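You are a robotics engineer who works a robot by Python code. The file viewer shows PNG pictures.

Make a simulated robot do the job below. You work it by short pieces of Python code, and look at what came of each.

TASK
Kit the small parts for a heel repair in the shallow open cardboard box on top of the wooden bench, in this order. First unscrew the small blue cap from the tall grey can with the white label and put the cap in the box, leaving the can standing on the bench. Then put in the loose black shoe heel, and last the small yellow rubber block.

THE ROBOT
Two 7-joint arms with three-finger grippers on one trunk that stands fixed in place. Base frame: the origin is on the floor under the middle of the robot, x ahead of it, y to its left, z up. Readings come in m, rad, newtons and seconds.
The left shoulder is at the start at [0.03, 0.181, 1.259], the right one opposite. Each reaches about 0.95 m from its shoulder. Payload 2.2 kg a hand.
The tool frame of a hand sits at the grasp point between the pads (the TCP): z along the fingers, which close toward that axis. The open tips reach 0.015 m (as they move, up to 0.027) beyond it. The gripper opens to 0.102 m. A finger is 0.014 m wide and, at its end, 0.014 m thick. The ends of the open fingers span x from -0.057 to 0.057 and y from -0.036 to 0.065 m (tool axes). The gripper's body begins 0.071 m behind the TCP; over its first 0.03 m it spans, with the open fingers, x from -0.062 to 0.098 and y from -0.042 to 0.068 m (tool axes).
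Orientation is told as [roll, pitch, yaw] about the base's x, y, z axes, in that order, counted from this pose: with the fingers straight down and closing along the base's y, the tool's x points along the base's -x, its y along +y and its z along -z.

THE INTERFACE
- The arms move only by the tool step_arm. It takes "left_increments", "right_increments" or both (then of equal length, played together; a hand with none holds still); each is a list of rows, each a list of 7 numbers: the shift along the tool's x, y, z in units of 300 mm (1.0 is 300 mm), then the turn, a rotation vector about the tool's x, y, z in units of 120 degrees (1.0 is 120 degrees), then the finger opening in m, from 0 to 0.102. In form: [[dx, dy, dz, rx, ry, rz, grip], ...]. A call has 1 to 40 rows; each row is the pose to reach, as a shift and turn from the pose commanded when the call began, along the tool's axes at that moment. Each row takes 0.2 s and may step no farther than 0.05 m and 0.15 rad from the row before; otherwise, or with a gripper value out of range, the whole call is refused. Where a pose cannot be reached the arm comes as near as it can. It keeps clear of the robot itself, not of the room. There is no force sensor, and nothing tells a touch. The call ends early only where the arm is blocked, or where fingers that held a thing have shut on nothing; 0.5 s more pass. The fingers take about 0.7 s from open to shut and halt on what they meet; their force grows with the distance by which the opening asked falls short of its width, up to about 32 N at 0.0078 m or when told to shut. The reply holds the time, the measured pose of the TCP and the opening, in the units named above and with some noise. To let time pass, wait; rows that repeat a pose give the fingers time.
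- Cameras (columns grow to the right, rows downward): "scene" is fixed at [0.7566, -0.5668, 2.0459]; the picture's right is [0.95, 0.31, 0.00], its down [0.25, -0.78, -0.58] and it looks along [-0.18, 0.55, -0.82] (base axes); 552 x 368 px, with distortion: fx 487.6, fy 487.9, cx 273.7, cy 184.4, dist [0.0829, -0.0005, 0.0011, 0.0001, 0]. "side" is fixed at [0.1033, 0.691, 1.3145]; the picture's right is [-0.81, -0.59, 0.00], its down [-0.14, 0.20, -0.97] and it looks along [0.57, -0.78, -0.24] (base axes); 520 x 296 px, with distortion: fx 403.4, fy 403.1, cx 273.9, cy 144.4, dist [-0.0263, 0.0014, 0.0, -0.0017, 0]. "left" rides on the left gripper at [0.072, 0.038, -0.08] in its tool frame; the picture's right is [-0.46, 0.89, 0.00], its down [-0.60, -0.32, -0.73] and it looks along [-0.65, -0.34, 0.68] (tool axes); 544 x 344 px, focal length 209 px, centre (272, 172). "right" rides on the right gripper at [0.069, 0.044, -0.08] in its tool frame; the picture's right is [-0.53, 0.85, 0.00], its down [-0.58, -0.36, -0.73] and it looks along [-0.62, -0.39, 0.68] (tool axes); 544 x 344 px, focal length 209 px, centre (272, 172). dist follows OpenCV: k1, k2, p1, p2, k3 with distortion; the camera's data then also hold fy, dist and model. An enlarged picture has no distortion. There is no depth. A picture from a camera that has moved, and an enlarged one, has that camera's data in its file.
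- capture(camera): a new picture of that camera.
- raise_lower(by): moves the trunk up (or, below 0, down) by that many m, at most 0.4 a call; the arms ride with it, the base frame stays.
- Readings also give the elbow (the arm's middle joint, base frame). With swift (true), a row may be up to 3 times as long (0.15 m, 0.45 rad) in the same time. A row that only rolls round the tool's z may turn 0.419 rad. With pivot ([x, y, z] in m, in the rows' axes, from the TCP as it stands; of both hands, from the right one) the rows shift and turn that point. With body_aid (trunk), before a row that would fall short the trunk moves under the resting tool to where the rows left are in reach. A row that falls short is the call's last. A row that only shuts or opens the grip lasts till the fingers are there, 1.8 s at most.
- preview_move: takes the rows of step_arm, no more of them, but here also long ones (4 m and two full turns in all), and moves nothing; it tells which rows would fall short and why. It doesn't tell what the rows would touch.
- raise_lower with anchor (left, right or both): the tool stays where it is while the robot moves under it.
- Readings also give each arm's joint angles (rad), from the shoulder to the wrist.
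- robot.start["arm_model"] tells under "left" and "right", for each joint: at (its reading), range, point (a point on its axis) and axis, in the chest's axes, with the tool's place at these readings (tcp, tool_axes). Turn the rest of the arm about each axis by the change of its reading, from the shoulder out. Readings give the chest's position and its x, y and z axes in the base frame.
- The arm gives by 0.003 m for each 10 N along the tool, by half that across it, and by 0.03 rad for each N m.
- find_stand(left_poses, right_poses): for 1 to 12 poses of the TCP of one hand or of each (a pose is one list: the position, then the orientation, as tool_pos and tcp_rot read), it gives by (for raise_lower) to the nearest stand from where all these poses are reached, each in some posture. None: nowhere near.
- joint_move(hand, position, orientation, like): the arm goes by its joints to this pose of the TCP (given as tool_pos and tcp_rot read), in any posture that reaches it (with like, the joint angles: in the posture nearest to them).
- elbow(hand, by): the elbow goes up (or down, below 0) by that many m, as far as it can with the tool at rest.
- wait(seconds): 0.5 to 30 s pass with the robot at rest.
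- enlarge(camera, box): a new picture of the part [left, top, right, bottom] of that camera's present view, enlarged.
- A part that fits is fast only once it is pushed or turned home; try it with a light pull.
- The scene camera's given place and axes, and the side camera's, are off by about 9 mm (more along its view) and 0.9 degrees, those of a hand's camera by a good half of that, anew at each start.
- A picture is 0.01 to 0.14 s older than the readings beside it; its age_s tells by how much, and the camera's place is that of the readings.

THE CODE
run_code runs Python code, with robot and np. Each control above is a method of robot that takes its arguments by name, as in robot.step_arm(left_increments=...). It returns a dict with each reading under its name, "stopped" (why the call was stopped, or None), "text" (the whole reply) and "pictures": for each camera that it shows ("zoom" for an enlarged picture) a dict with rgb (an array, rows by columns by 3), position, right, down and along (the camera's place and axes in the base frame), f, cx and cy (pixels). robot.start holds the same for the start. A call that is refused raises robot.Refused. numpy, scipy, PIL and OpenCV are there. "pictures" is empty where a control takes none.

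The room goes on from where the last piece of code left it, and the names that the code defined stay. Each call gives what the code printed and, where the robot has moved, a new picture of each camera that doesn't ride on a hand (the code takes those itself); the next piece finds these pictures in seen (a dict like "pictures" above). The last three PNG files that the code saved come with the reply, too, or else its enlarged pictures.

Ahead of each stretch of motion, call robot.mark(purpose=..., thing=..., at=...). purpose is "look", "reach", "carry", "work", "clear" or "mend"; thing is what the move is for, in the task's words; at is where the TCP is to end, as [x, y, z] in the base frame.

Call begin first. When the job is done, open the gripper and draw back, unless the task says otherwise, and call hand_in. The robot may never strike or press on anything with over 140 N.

Request:
begin()

```text
The code runs in /workdir/runs/start0.
t: 0.0
left_tool_pos: [0.6039, 0.325, 1.283]
left_tcp_rot: [0.0, 0.002, 0.001]
left_opening: 0.1003
left_joint angles: [0.082, 0.552, -0.038, 1.206, -0.354, 1.4, -0.026]
left_elbow: [0.2541, 0.3018, 1.539]
right_tool_pos: [0.4735, -0.1464, 1.2348]
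right_tcp_rot: [-0.003, 0.002, 0.0]
right_opening: 0.0995
right_joint angles: [-0.23, 0.271, 0.044, 1.859, -0.387, 1.082, 0.435]
right_elbow: [0.1692, -0.2693, 1.5958]
trunk travel left (down, up): [-0.343, 0.197]
chest position: [0.0033, 0.0004, 1.2574]
chest axes: [[1.0, 0.0, -0.0032], [0.0, 1.0, -0.0005], [0.0032, 0.0005, 1.0]]
at 0 s; pictures: scene, side
```

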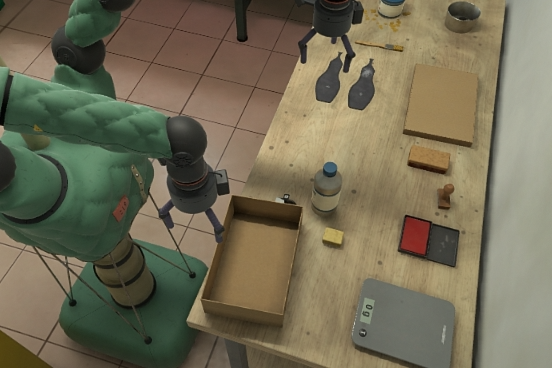

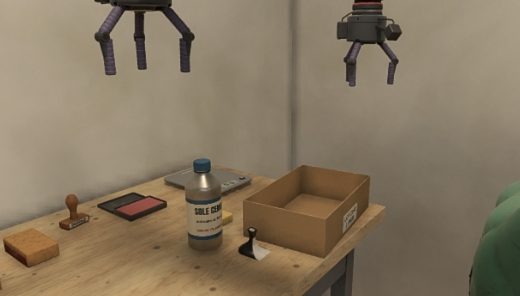

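```python
from PIL import Image
print(robot.start.keys())
print(robot.start['arm_model'])
for k,p in robot.start['pictures'].items():
    print(k,{a:(b if a!='rgb' else b.shape) for a,b in p.items()})
def save(p,name,s=1):
    im=Image.fromarray(np.asarray(p['rgb']).astype(np.uint8))
    if s!=1: im=im.resize((int(im.width*s),int(im.height*s)),Image.LANCZOS)
    im.save(name)
z1=robot.enlarge(camera='scene',box=[250,150,370,260])['pictures']['zoom']
z2=robot.enlarge(camera='side',box=[170,145,290,275])['pictures']['zoom']
print({a:(b if a!='rgb' else b.shape) for a,b in z1.items()})
print({a:(b if a!='rgb' else b.shape) for a,b in z2.items()})
save(z1,'a.png');save(z2,'b.png');save(robot.start['pictures']['scene'],'c.png',2)
```

```text
dict_keys(['stopped', 'text', 't', 'left_tool_pos', 'left_tcp_rot', 'left_opening', 'left_joint angles', 'left_elbow', 'right_tool_pos', 'right_tcp_rot', 'right_opening', 'right_joint angles', 'right_elbow', 'trunk travel left (down, up)', 'chest position', 'chest axes', 'pictures', 'arm_model'])
{'left': {'at': [0.08273, 0.5517, -0.03805, 1.20655, -0.35395, 1.39993, -0.02601], 'range': [[-2.25147, 2.25147], [-1.46608, 2.05949], [-0.45379, 1.65806], [0.03491, 2.56563], [-2.86234, 2.86234], [-2.00713, 2.00713], [-3.00197, 3.00197]], 'point': [[0.0265, 0.1233, -0.1559], [0.026, 0.1806, 0.0015], [0.1233, 0.2428, 0.1488], [0.2476, 0.302, 0.2813], [0.3621, 0.3181, 0.2983], [0.5939, 0.3242, 0.2596], [0.5942, 0.3242, 0.1896]], 'axis': [[-0.003, 0.3425, 0.9395], [-0.0815, 0.9363, -0.3415], [-0.0815, 0.9363, -0.3415], [-0.0815, 0.9363, -0.3415], [-0.986, -0.0257, 0.1647], [-0.026, 0.9997, 0.0003], [-0.0053, -0.0004, 1.0]], 'slides': [False, False, False, False, False, False, False], 'tcp': [0.5951, 0.3243, 0.0311], 'tool_axes': [[-1.0, 0.0, -0.0053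], [0.0, 1.0, 0.0004], [0.0053, 0.0004, -1.0]]}, 'right': {'at': [-0.23108, 0.27122, 0.04346, 1.85912, -0.38834, 1.08193, 0.43441], 'range': [[-2.25147, 2.25147], [-1.46608, 2.05949], [-0.45379, 1.65806], [0.03491, 2.56563], [-2.86234, 2.86234], [-2.00713, 2.00713], [-3.00197, 3.00197]], 'point': [[0.0265, -0.1243, -0.156], [0.026, -0.1818, 0.0013], [0.0742, -0.233, 0.1748], [0.1653, -0.2698, 0.3387], [0.275, -0.2348, 0.3184], [0.4638, -0.1475, 0.2091], [0.4642, -0.1474, 0.1391]], 'axis': [[0.003, 0.3434, -0.9392], [-0.2301, 0.9142, 0.3335], [-0.2301, 0.9142, 0.3335], [-0.2301, 0.9142, 0.3335], [0.8034, 0.3718, -0.4651], [-0.4209, 0.9071, -0.0018], [0.0054, 0.0005, -1.0]], 'slides': [False, False, False, False, False, False, False], 'tcp': [0.465, -0.1473, -0.0194], 'tool_axes': [[-1.0, 0.0, -0.0054], [0.0, 1.0, 0.0005], [0.0054, 0.0005, -1.0]]}}
scene {'position': array([ 0.7566, -0.5668,  2.0459]), 'right': array([0.9519, 0.3064, 0.    ]), 'down': array([ 0.2505, -0.7782, -0.5759]), 'along': array([-0.1765,  0.5482, -0.8175]), 'f': 487.6, 'cx': 273.7, 'cy': 184.4, 'fy': 487.9, 'dist': array([ 0.0829, -0.0005,  0.0011,  0.0001,  0.    ]), 'model': 'radial', 'age_s': 0.103, 'rgb': (368, 552, 3)}
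right {'position': array([ 0.404 , -0.1025,  1.313 ]), 'right': array([ 5.345e-01,  8.451e-01, -4.000e-04]), 'down': array([ 0.5771, -0.3647,  0.7306]), 'along': array([ 0.6174, -0.3908, -0.6828]), 'f': 209.3, 'cx': 272.0, 'cy': 172.0, 'age_s': 0.121, 'rgb': (344, 544, 3)}
left {'position': array([0.5304, 0.3627, 1.3635]), 'right': array([ 0.464 ,  0.8859, -0.0012]), 'down': array([ 0.6055, -0.3162,  0.7304]), 'along': array([ 0.6466, -0.3396, -0.683 ]), 'f': 209.3, 'cx': 272.0, 'cy': 172.0, 'age_s': 0.116, 'rgb': (344, 544, 3)}
side {'position': array([0.1033, 0.691 , 1.3145]), 'right': array([-0.8074, -0.59  ,  0.    ]), 'down': array([-0.1436,  0.1965, -0.9699]), 'along': array([ 0.5723, -0.7831, -0.2433]), 'f': 403.4, 'cx': 273.9, 'cy': 144.4, 'fy': 403.1, 'dist': array([-0.0263,  0.0014,  0.    , -0.0017,  0.    ]), 'model': 'radial', 'age_s': 0.123, 'rgb': (296, 520, 3)}
{'position': array([ 0.7566, -0.5668,  2.0459]), 'right': array([0.9519, 0.3064, 0.    ]), 'down': array([ 0.2505, -0.7782, -0.5759]), 'along': array([-0.1765,  0.5482, -0.8175]), 'f': 1654.6, 'cx': 153.3, 'cy': 116.6, 'age_s': 0.103, 'rgb': (372, 552, 3)}
{'position': array([0.1033, 0.691 , 1.3145]), 'right': array([-0.8074, -0.59  ,  0.    ]), 'down': array([-0.1436,  0.1965, -0.9699]), 'along': array([ 0.5723, -0.7831, -0.2433]), 'f': 912.4, 'cx': 359.4, 'cy': -1.5, 'age_s': 0.123, 'rgb': (295, 520, 3)}
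at 0 s; pictures: a.png, b.png, c.png
```

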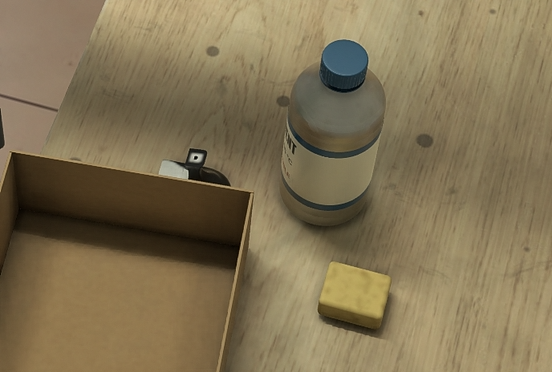

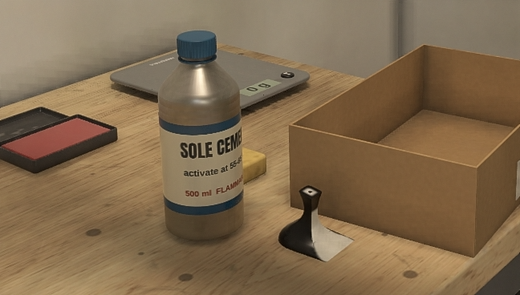

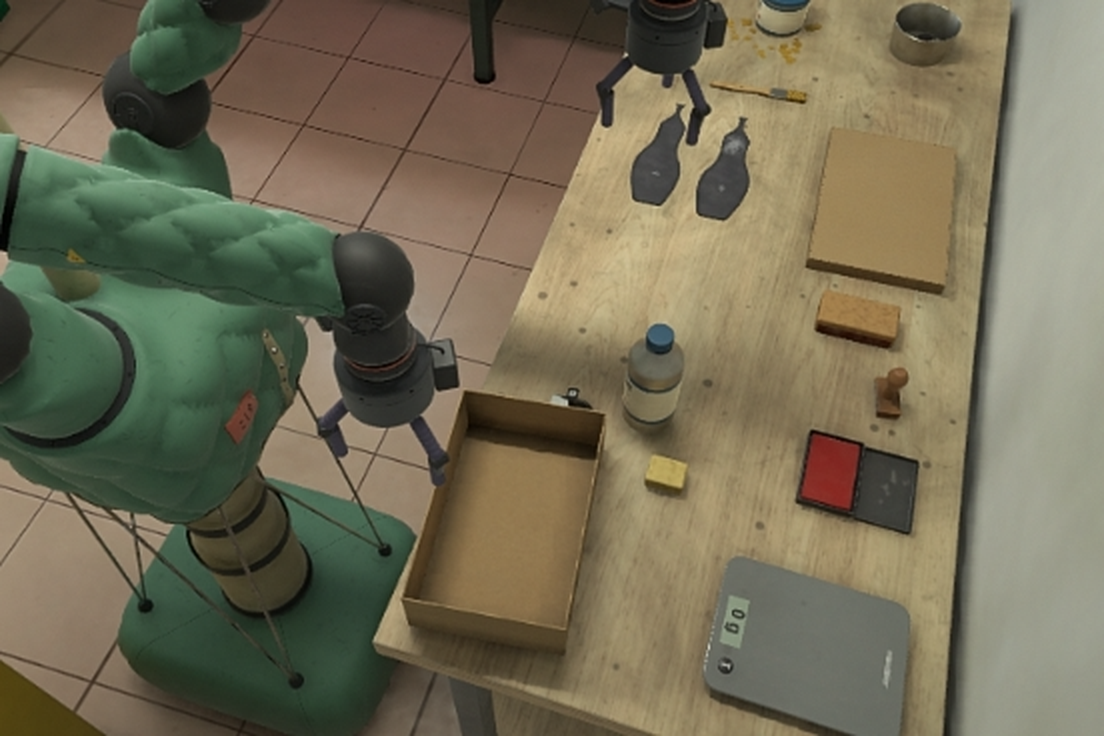

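```python
P0=robot.start['pictures']
save(P0['left'],'a.png',2);save(P0['right'],'b.png',2);save(P0['side'],'c.png',2)
```

```text
at 0 s; pictures: a.png, b.png, c.png
```

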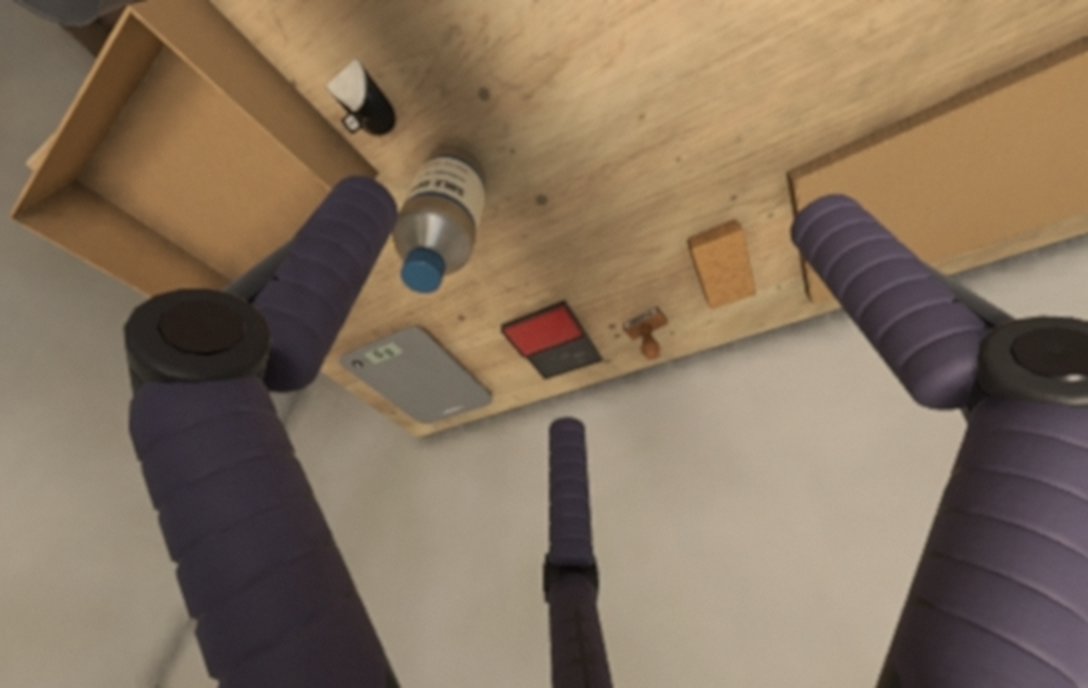

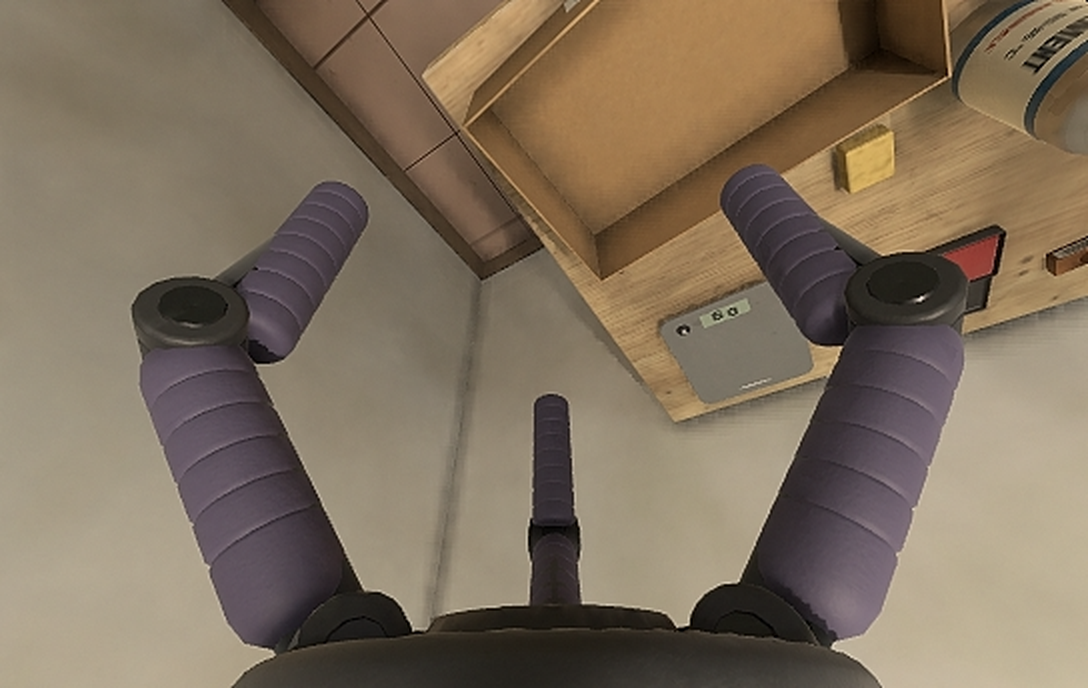

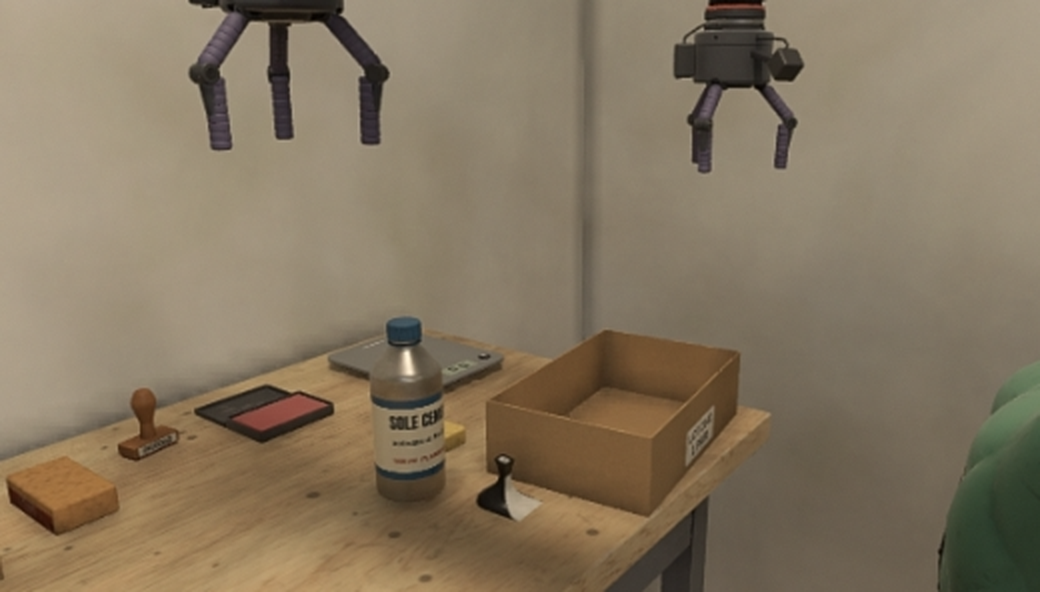

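```python
import cv2
from scipy.spatial.transform import Rotation as Rot
Z={}
def zoom(name,cam,box,s=2):
    p=robot.enlarge(camera=cam,box=box)['pictures']['zoom'];p['cam']=cam
    Z[name]=p; save(p,name+'.png',s); return p
zoom('sc1','scene',[270,155,360,215])
zoom('sd1','side',[175,150,295,270])
zoom('l1','left',[140,20,290,155])
```

```text
at 0 s; pictures: sc1.png, sd1.png, l1.png
```

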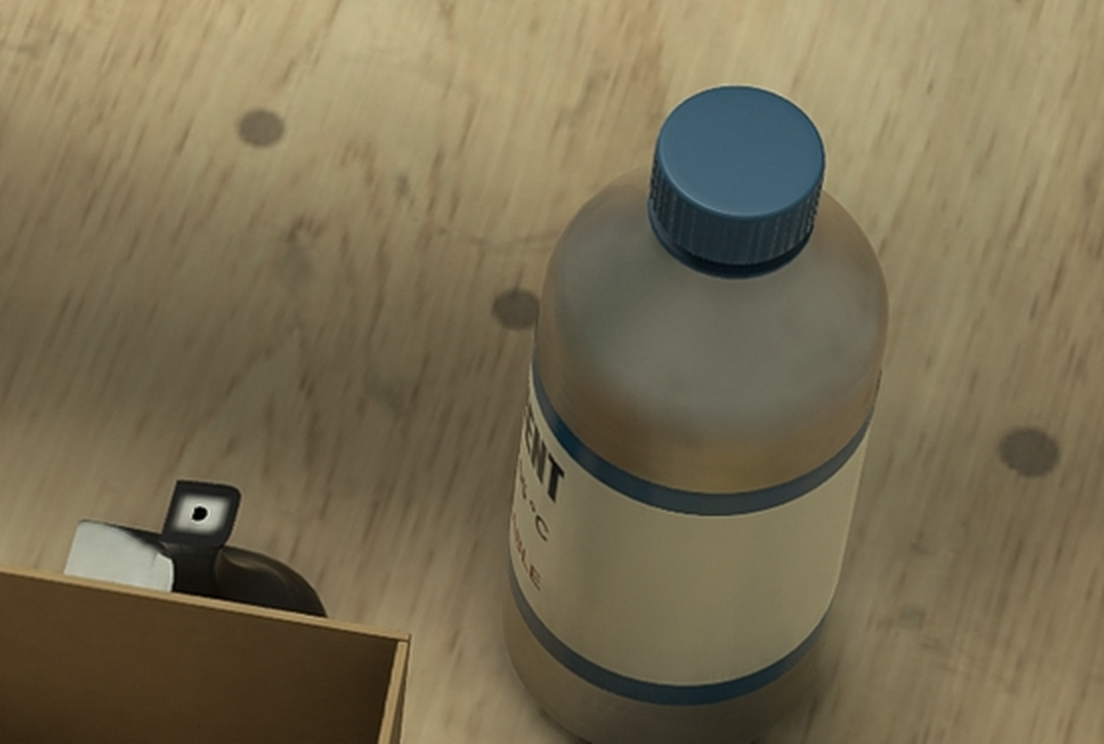

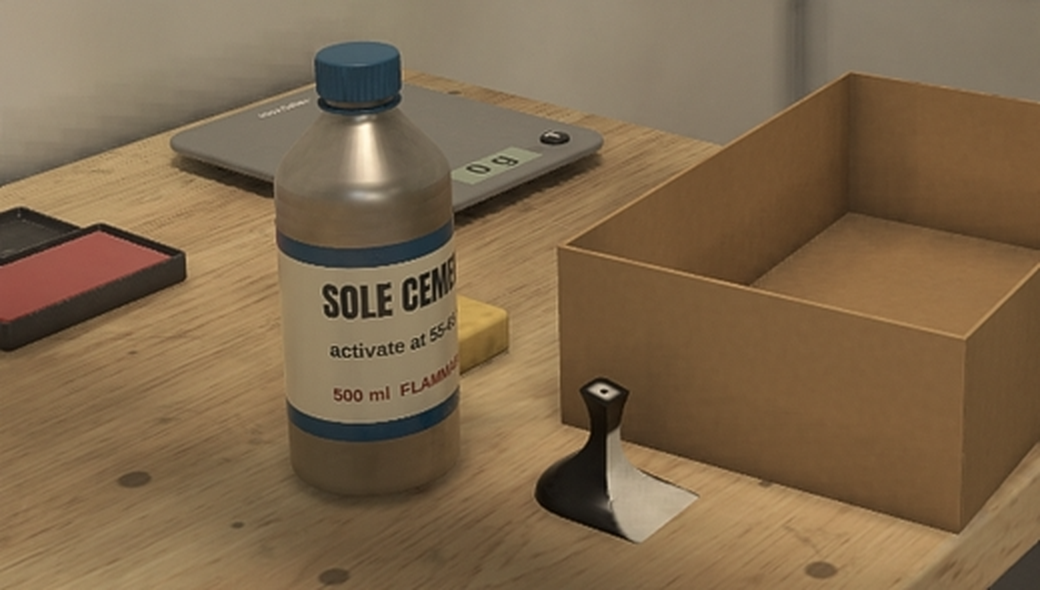

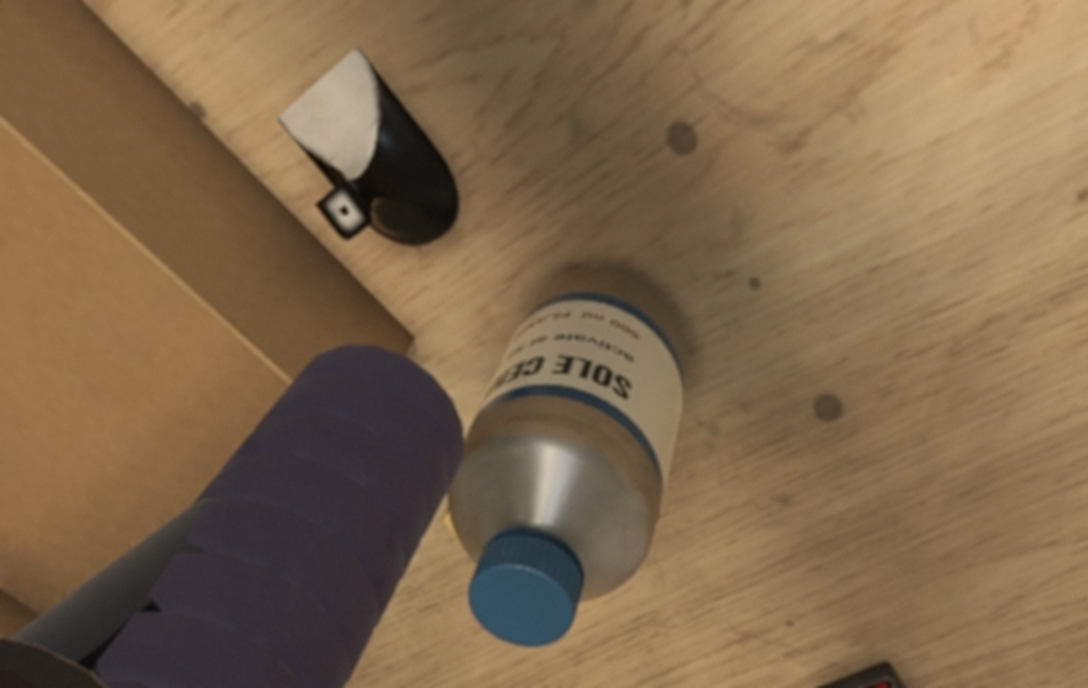

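```python
zoom('sc2','scene',[180,185,380,335])
zoom('sd2','side',[225,150,395,275])
zoom('r1','right',[380,0,544,110])
```

```text
at 0 s; pictures: sc2.png, sd2.png, r1.png
```

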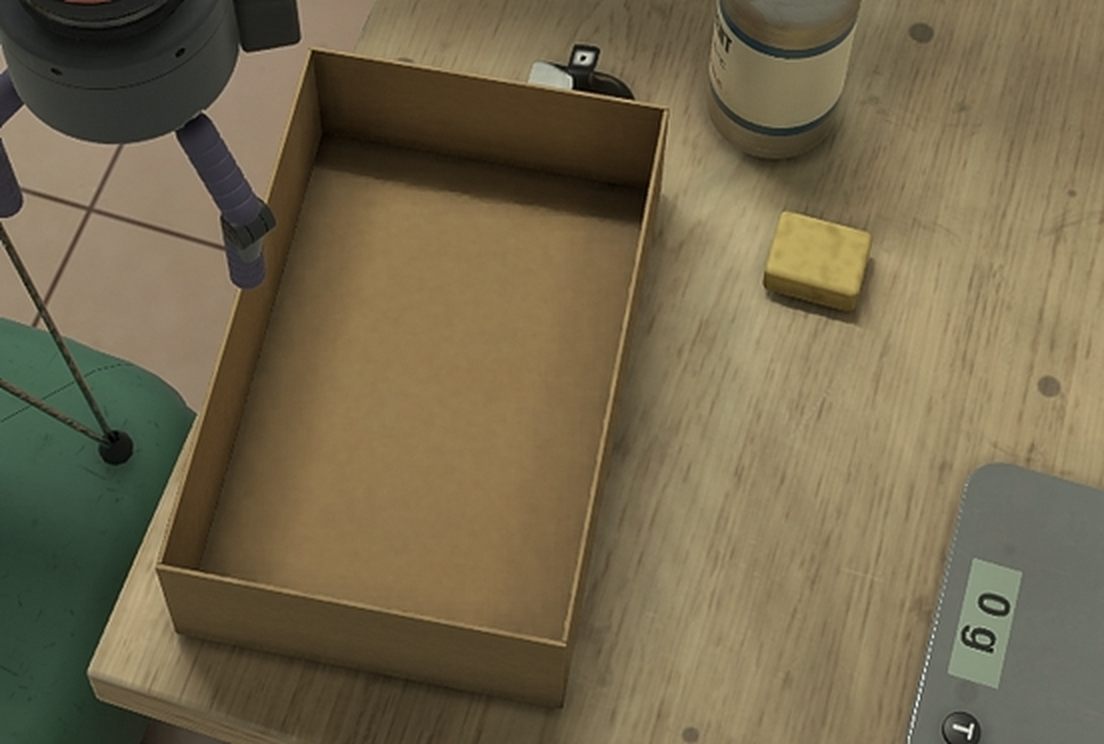

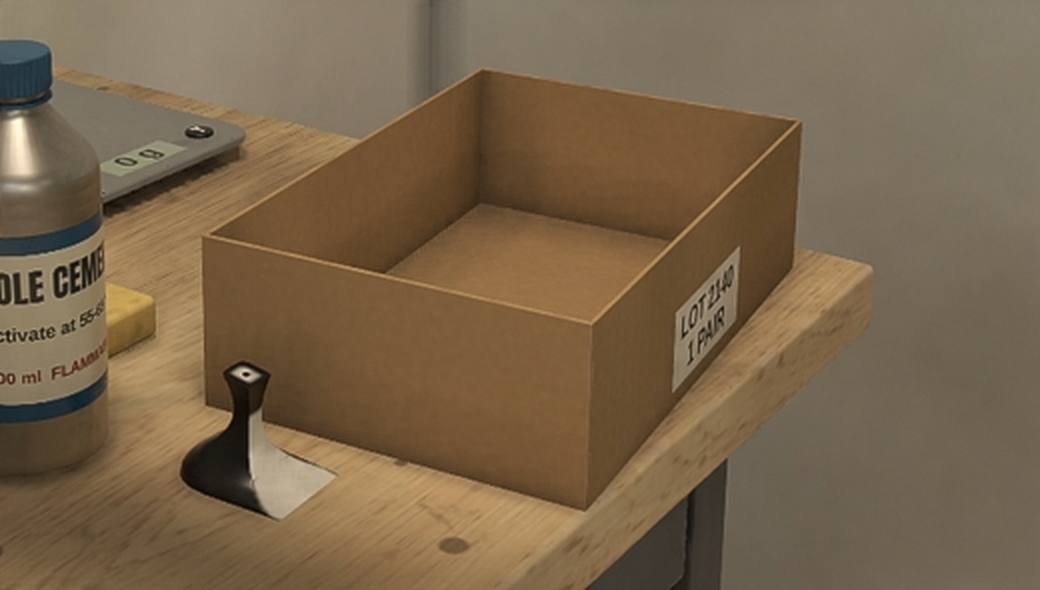

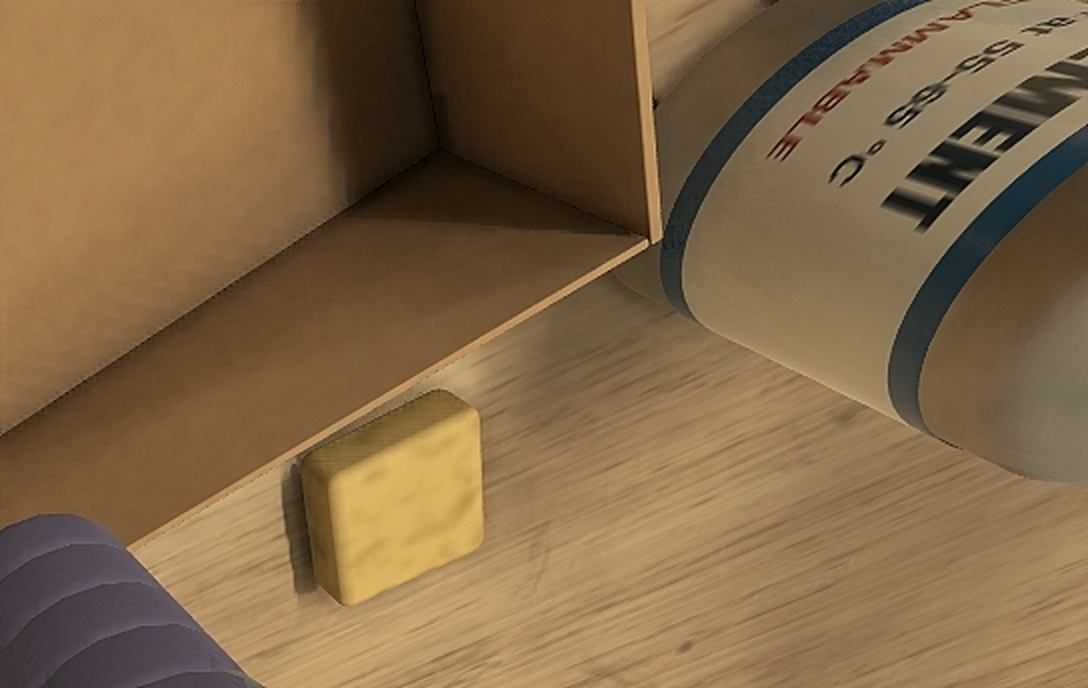

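```python
zoom('sc3','scene',[140,165,250,250])
zoom('sc4','scene',[280,0,390,80])
zoom('r2','right',[200,0,400,150])
```

```text
at 0 s; pictures: sc3.png, sc4.png, r2.png
```

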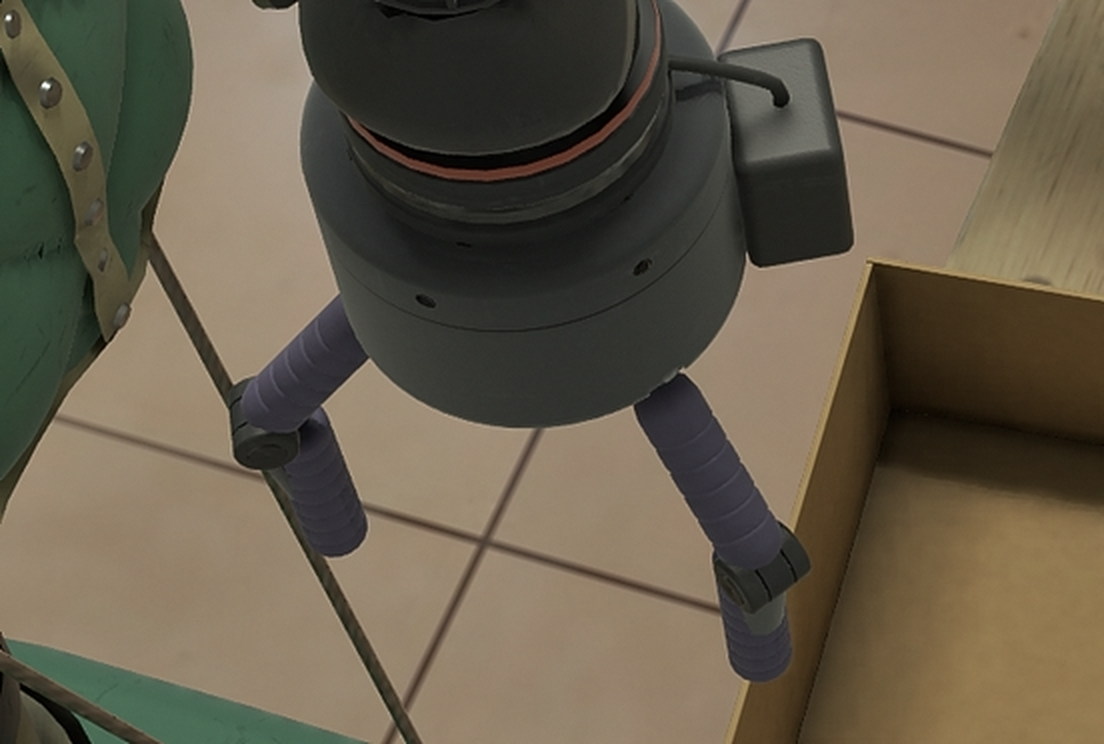

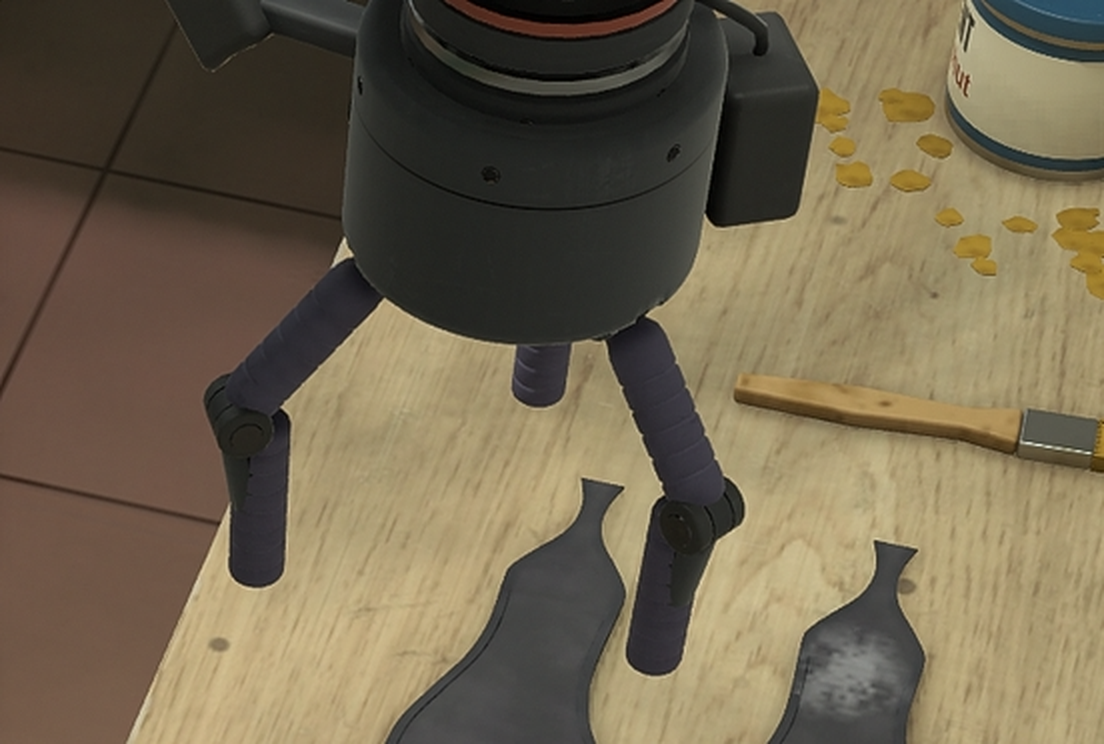

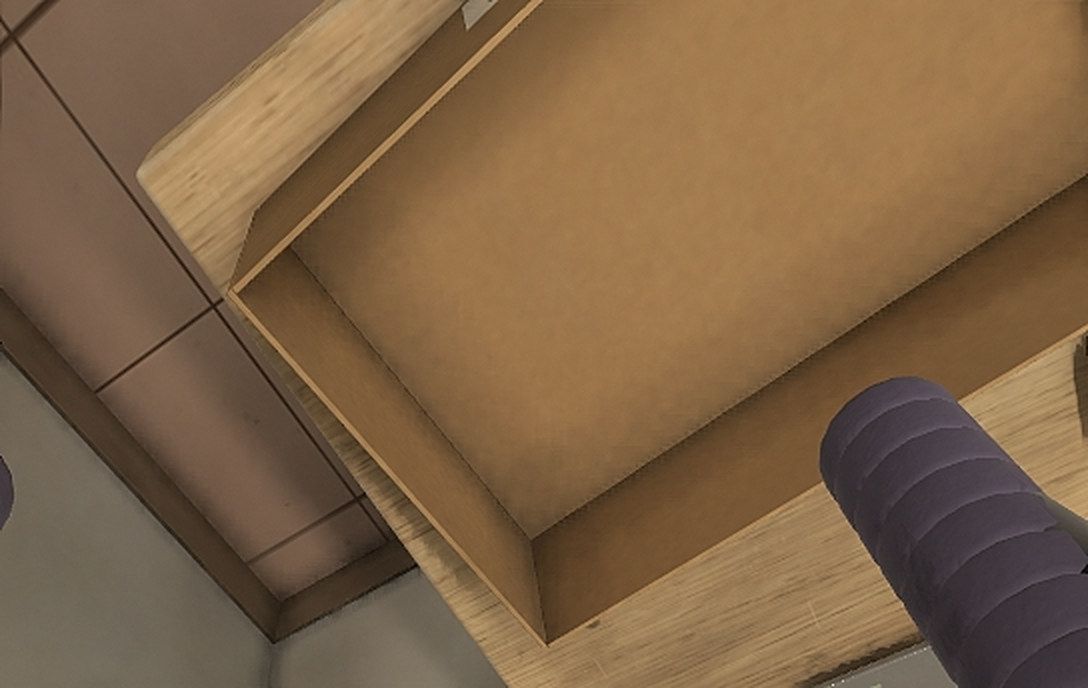

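```python
zoom('sd3','side',[80,0,220,85])
zoom('sd4','side',[300,0,450,95])
zoom('l2','left',[0,0,200,150])
```

```text
at 0 s; pictures: sd3.png, sd4.png, l2.png
```

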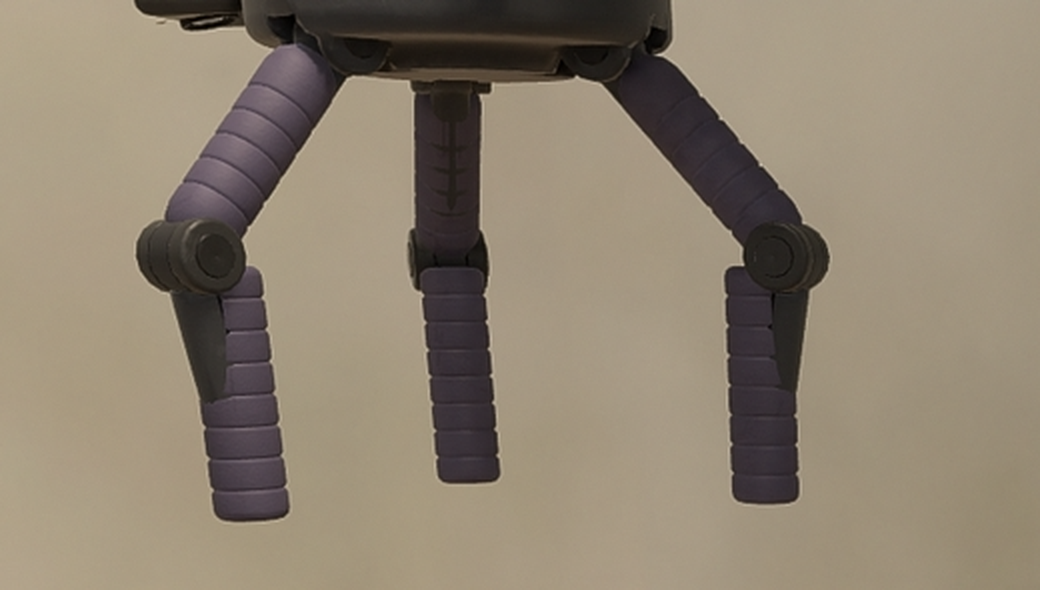

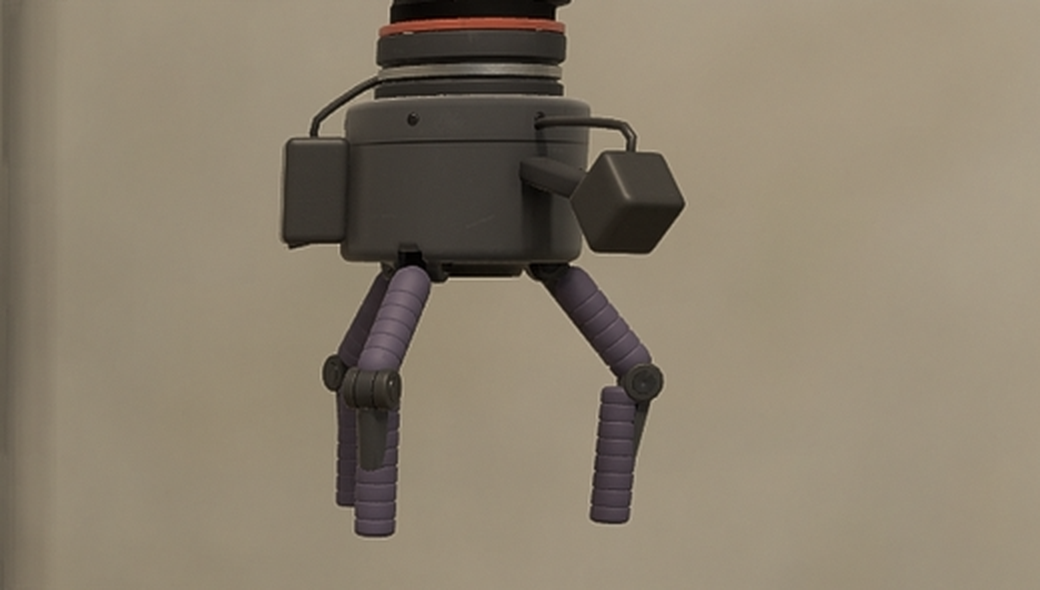

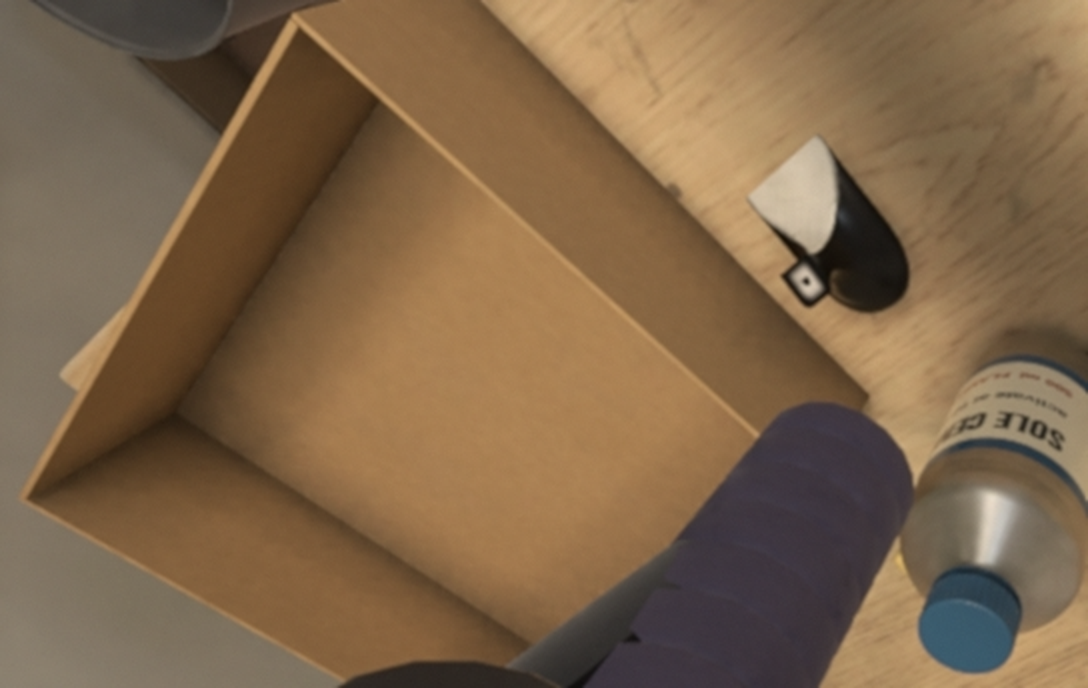

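```python
from scipy.optimize import least_squares
R0=np.diag([-1.,1,-1])
def Rtool(rpy): return Rot.from_euler('xyz',rpy).as_matrix()@R0
def rpy_of(R): return Rot.from_matrix(R@R0.T).as_euler('xyz')
S=robot.start
def pose(r,h): return np.array(r[h+'_tool_pos']),Rtool(r[h+'_tcp_rot'])
def tips(r,h):
    p,R=pose(r,h); rr=r[h+'_opening']/2+0.007
    return [p+R@np.array([rr*np.cos(a),rr*np.sin(a),0.0155]) for a in np.radians([90,-30,210])]
cams=['scene','side','left','right']
corr={c:np.zeros(6) for c in cams}
def campose(p,c=None):
    c=corr[p['cam']] if c is None else c
    M=np.array([p['right'],p['down'],p['along']]).T
    u,_,vt=np.linalg.svd(M);M=u@vt
    return np.array(p['position'])+M@c[:3], M@Rot.from_rotvec(c[3:]).as_matrix()
def proj(p,X,c=None,s=2):
    o,M=campose(p,c); q=(np.asarray(X)-o)@M
    return np.stack([(q[...,0]/q[...,2]*p['f']+p['cx']+OFF)*s,(q[...,1]/q[...,2]*p['f']+p['cy']+OFF)*s],-1)
OFF=0.0
def ray(p,uv,s=2):
    o,M=campose(p); d=M@np.array([(uv[0]/s-OFF-p['cx'])/p['f'],(uv[1]/s-OFF-p['cy'])/p['f'],1]); return o,d/np.linalg.norm(d)
def tri(obs):
    A=np.zeros((3,3));b=np.zeros(3)
    for n,uv in obs.items():
        o,d=ray(Z[n],uv);Q=np.eye(3)-np.outer(d,d);A+=Q;b+=Q@o
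    return np.linalg.solve(A,b)
def onz(n,uv,z):
    o,d=ray(Z[n],uv);return o+d*(z-o[2])/d[2]
obs={'A':dict(sc2=(312,50),sd2=(591,325),l2=(295,15)),
'B':dict(sd2=(203,237),r1=(661,241),sc1=(410,635)),
'C':dict(sc2=(567,646),sd2=(483,68),r2=(547,646)),
'D':dict(sc2=(157,567),sd2=(802,121),r2=(227,292),l2=(21,497)),
'Bb':dict(sd2=(206,404),l1=(413,339)),
'Db':dict(sc2=(178,631),sd2=(795,266),r2=(254,211)),
'htip':dict(sc1=(199.5,513),sd1=(604,391),l1=(343,211)),
'H1':dict(sc1=(80,521),sd1=(640,543),l1=(358,49)),
'H2':dict(sd1=(699,495),l1=(279,119)),
'cap':dict(sc1=(740,151),sd1=(357,53),l1=(522,604)),
'K1':dict(sc1=(1029,452),sd1=(134,479),l1=(828,407)),
'K2':dict(sc1=(517,309),sd1=(335,577),l1=(682,138)),
}
tl=tips(S,'left');tr=tips(S,'right')
known=[('sd3',(251,517),tl[0]),('sd3',(469,480),tl[2]),('sd3',(766,500),tl[1]),
('sd4',(375,534),tr[0]),('sd4',(610,521),tr[1]),
('sc4',(538,393),tl[0]),('sc4',(256,571),tl[1]),('sc4',(653,658),tl[2]),
('sc3',(337,533),tr[1]),('sc3',(759,657),tr[2])]
for n,uv,X in known: print(n,uv,proj(Z[n],X).round(0))
for k,o in obs.items():
    X=tri(o);print(k,X.round(4),{n:(proj(Z[n],X)-uv).round(0).tolist() for n,uv in o.items()})
```

```text
sd3 (251, 517) [237. 553.]
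sd3 (469, 480) [454. 516.]
sd3 (766, 500) [746. 535.]
sd4 (375, 534) [367. 561.]
sd4 (610, 521) [597. 547.]
sc4 (538, 393) [543. 445.]
sc4 (256, 571) [267. 620.]
sc4 (653, 658) [657. 705.]
sc3 (337, 533) [354. 566.]
sc3 (759, 657) [767. 687.]
A [0.4379 0.0751 0.9923] {'sc2': [3.0, -0.0], 'sd2': [-8.0, 9.0], 'l2': [-27.0, -4.0]}
B [0.6223 0.0898 0.9933] {'sd2': [2.0, 2.0], 'r1': [42.0, -2.0], 'sc1': [-11.0, 26.0]}
C [ 0.6533 -0.1919  0.9951] {'sc2': [-9.0, -0.0], 'sd2': [-0.0, 6.0], 'r2': [5.0, 11.0]}
D [ 0.4709 -0.2124  0.9924] {'sc2': [3.0, 3.0], 'sd2': [-5.0, 8.0], 'r2': [8.0, 4.0], 'l2': [-29.0, -1.0]}
Bb [0.6255 0.0983 0.9124] {'sd2': [-16.0, 6.0], 'l1': [-19.0, -2.0]}
Db [ 0.4686 -0.2131  0.9155] {'sc2': [-4.0, 0.0], 'sd2': [-2.0, 0.0], 'r2': [2.0, 1.0]}
htip [0.568  0.1361 0.9584] {'sc1': [11.0, -1.0], 'sd1': [-13.0, 7.0], 'l1': [-25.0, -5.0]}
H1 [0.535  0.1562 0.9115] {'sc1': [12.0, -2.0], 'sd1': [-15.0, 9.0], 'l1': [-27.0, -7.0]}
H2 [0.5391 0.1142 0.9122] {'sd1': [-17.0, 8.0], 'l1': [-22.0, -3.0]}
cap [0.6677 0.1681 1.0896] {'sc1': [7.0, -3.0], 'sd1': [-16.0, 6.0], 'l1': [-26.0, -2.0]}
K1 [0.7348 0.241  0.9133] {'sc1': [7.0, -8.0], 'sd1': [-19.0, 5.0], 'l1': [-21.0, -2.0]}
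K2 [0.6131 0.2436 0.9127] {'sc1': [8.0, -4.0], 'sd1': [-19.0, 7.0], 'l1': [-24.0, -5.0]}
at 0 s; pictures: none, as the robot has not moved
```

```python
def bundle(obs,known,flat=(),verbose=True,same=()):
    keys=list(obs)
    x0=np.concatenate([np.concatenate([corr[c] for c in cams])]+[tri(obs[k]) for k in keys])
    def res(x):
        C={c:x[6*i:6*i+6] for i,c in enumerate(cams)};X=x[24:].reshape(-1,3);r=[]
        for c in cams:
            sp,sa=(0.007,np.radians(0.7)) if c in('scene','side') else (0.004,np.radians(0.5))
            r+=list(C[c][:3]/sp/np.array([1,1,1.6]))+list(C[c][3:]/sa)
        for k,Xk in zip(keys,X):
            for n,uv in obs[k].items(): r+=list((proj(Z[n],Xk,C[Z[n]['cam']])-uv)/(1.5 if Z[n]['cam'] in('scene','side') else 2.5))
        for n,uv,Xk in known: r+=list((proj(Z[n],Xk,C[Z[n]['cam']])-uv)/4)
        for grp in flat:
            zs=np.array([X[keys.index(k)][2] for k in grp]); r+=list((zs-zs.mean())/0.001)
        return np.array(r)
    s=least_squares(res,x0,x_scale=0.01)
    for i,c in enumerate(cams): corr[c]=s.x[6*i:6*i+6].copy()
    X=dict(zip(keys,s.x[24:].reshape(-1,3)))
    cov=np.linalg.inv(s.jac.T@s.jac); sd=np.sqrt(np.diag(cov))[24:].reshape(-1,3)
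    if verbose:
        for c in cams: print(c,(corr[c][:3]*1000).round(1),np.degrees(corr[c][3:]).round(2))
        for n,uv,Xk in known: print(n,(proj(Z[n],Xk)-uv).round(0),end='; ')
        print()
        for k,e in zip(keys,sd): print(k,X[k].round(4),(e*1000).round(1),{n:(proj(Z[n],X[k])-uv).round(0).tolist() for n,uv in obs[k].items()})
    return X
flat=[('A','B','C','D'),('Bb','Db','K1','K2')]
X=bundle(obs,known,flat)
```

```text
scene [-2.8 -1.4  6.9] [-0.55  0.27  0.04]
side [-2.1  1.4  0.1] [-0.57 -0.13 -0.03]
left [-8.6 -3.  12.2] [ 0.26 -0.48 -0.08]
right [ 1.4  0.8 -1.3] [-0.17  0.25 -0.01]
sd3 [2. 0.]; sd3 [-1.  1.]; sd3 [-4.  0.]; sd4 [ 4. -2.]; sd4 [ 0. -3.]; sc4 [-2.  2.]; sc4 [2. 1.]; sc4 [-2. -0.]; sc3 [3. 1.]; sc3 [-2. -1.]; 
A [0.4408 0.0695 0.9836] [1.1 1.2 1.1] {'sc2': [-1.0, -1.0], 'sd2': [1.0, 0.0], 'l2': [2.0, 2.0]}
B [0.6274 0.0919 0.9835] [1.1 0.9 1.1] {'sd2': [-1.0, -1.0], 'r1': [-0.0, -1.0], 'sc1': [-0.0, 0.0]}
C [ 0.6601 -0.1937  0.9836] [1.3 1.2 1.4] {'sc2': [-1.0, -1.0], 'sd2': [-1.0, 1.0], 'r2': [-2.0, 2.0]}
D [ 0.4731 -0.2153  0.9838] [1.1 1.3 1.2] {'sc2': [0.0, 0.0], 'sd2': [1.0, 0.0], 'r2': [1.0, 1.0], 'l2': [-1.0, -0.0]}
Bb [0.6278 0.0911 0.9003] [1.6 1.6 1.6] {'sd2': [0.0, -0.0], 'l1': [1.0, -0.0]}
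Db [ 0.4728 -0.2155  0.9011] [1.3 1.5 1.5] {'sc2': [-1.0, 1.0], 'sd2': [-1.0, 0.0], 'r2': [1.0, -1.0]}
htip [0.5711 0.1301 0.948 ] [1.2 1.  1.2] {'sc1': [0.0, 0.0], 'sd1': [1.0, -0.0], 'l1': [0.0, -1.0]}
H1 [0.5381 0.1498 0.9004] [1.3 1.1 1.4] {'sc1': [1.0, 0.0], 'sd1': [-0.0, -0.0], 'l1': [-2.0, -2.0]}
H2 [0.5411 0.1068 0.9007] [1.4 1.6 1.6] {'sd1': [-0.0, 0.0], 'l1': [-1.0, 0.0]}
cap [0.6708 0.1623 1.0799] [0.8 0.8 0.9] {'sc1': [0.0, -0.0], 'sd1': [0.0, 1.0], 'l1': [-1.0, 1.0]}
K1 [0.7393 0.2346 0.9   ] [1.4 1.1 1.5] {'sc1': [0.0, -0.0], 'sd1': [1.0, 0.0], 'l1': [-0.0, 1.0]}
K2 [0.6171 0.2372 0.9002] [1.3 1.1 1.4] {'sc1': [-0.0, 0.0], 'sd1': [-1.0, -0.0], 'l1': [-1.0, -0.0]}
at 0 s; pictures: none, as the robot has not moved
```

```python
from PIL import ImageDraw
def overlay(n,curves,out=None,s=2):
    p=Z[n];im=Image.fromarray(np.asarray(p['rgb']).astype(np.uint8));im=im.resize((im.width*s,im.height*s),Image.LANCZOS);d=ImageDraw.Draw(im)
    for c in curves:
        uv=proj(p,np.array(c),s=s);d.line([tuple(u) for u in uv],fill=(255,0,0),width=1)
    im.save(out or n+'_o.png')
def circ(c,r,z): a=np.linspace(0,2*np.pi,60);return np.c_[c[0]+r*np.cos(a),c[1]+r*np.sin(a),np.full(60,z)]
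can=X['cap'][:2].copy()
cv=[circ(can,0.0165,1.080),circ(can,0.0165,1.064),circ(can,0.0355,1.025),circ(can,0.0355,0.905),circ(can,0.0355,1.0)]
overlay('sc1',cv);overlay('sd1',cv)
zoom('sc5','scene',[305,215,365,255])
```

```text
at 0 s; pictures: sc1_o.png, sd1_o.png, sc5.png
```

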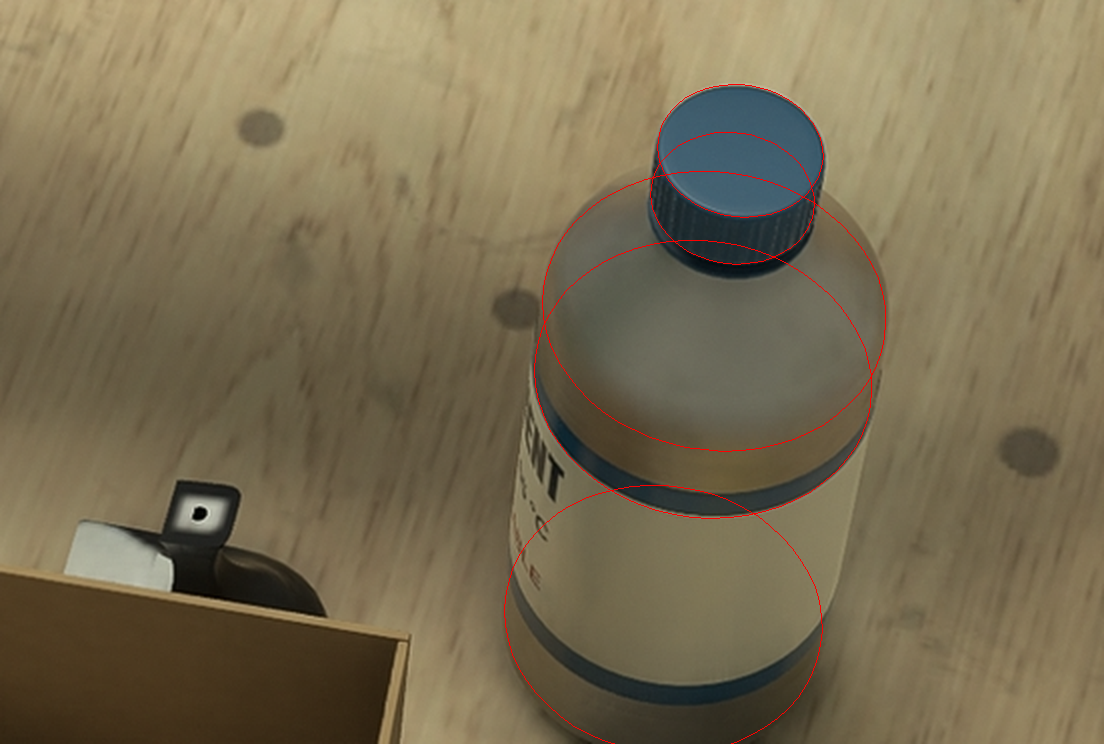

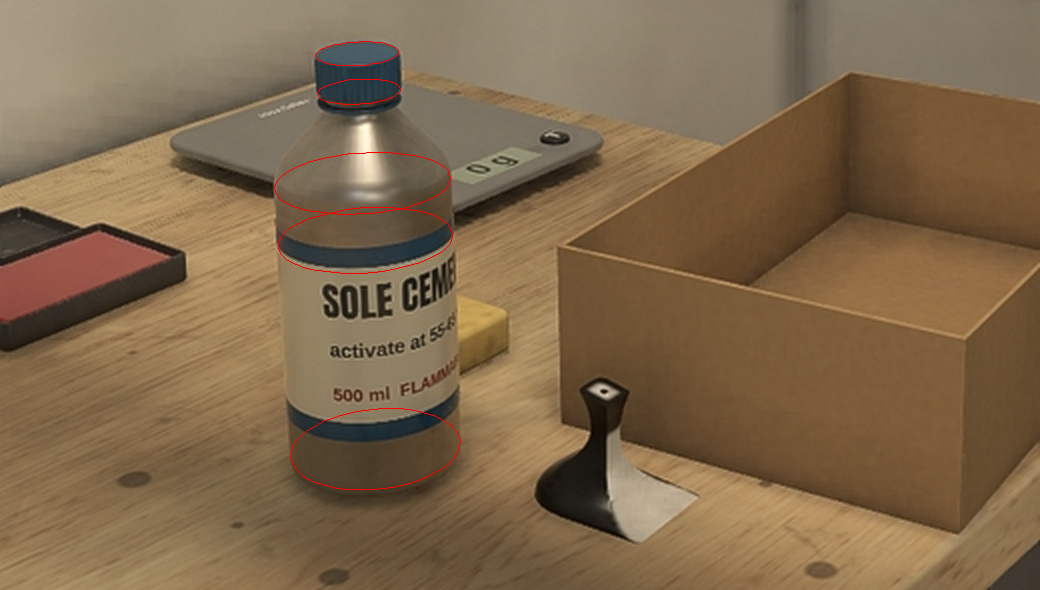

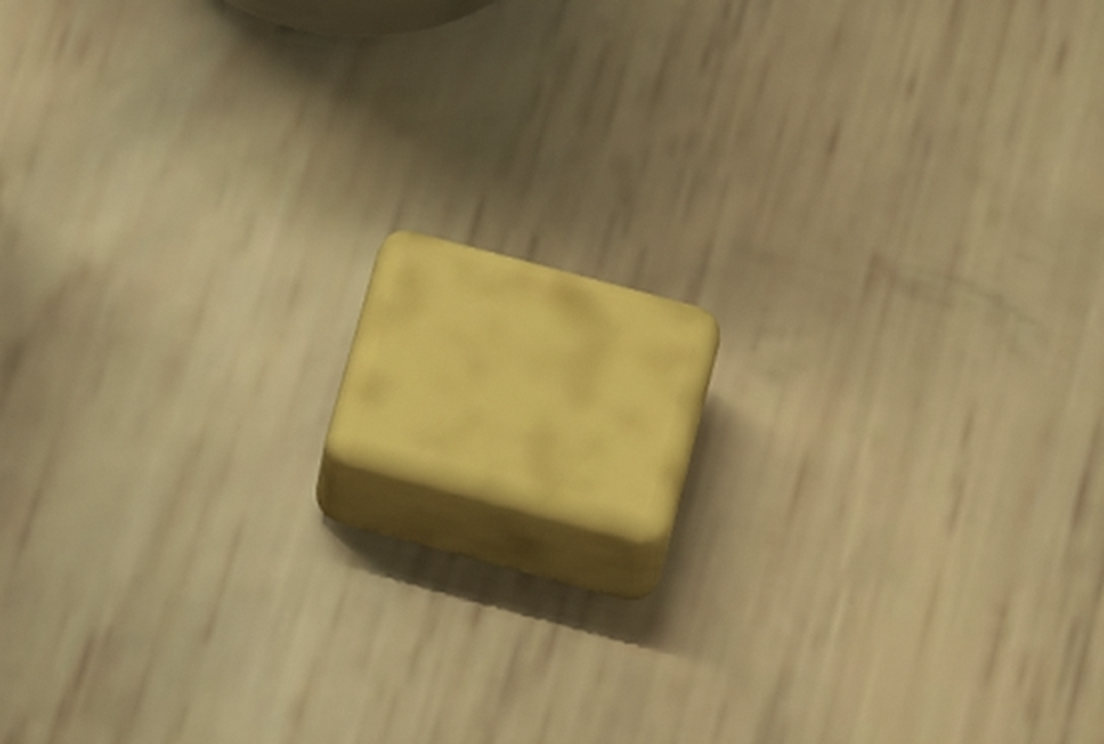

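```python
zoom('sd5','side',[225,220,285,268]);zoom('l3','left',[150,22,215,76]);zoom('sc6','scene',[265,185,305,212])
```

```text
at 0 s; pictures: sd5.png, l3.png, sc6.png
```

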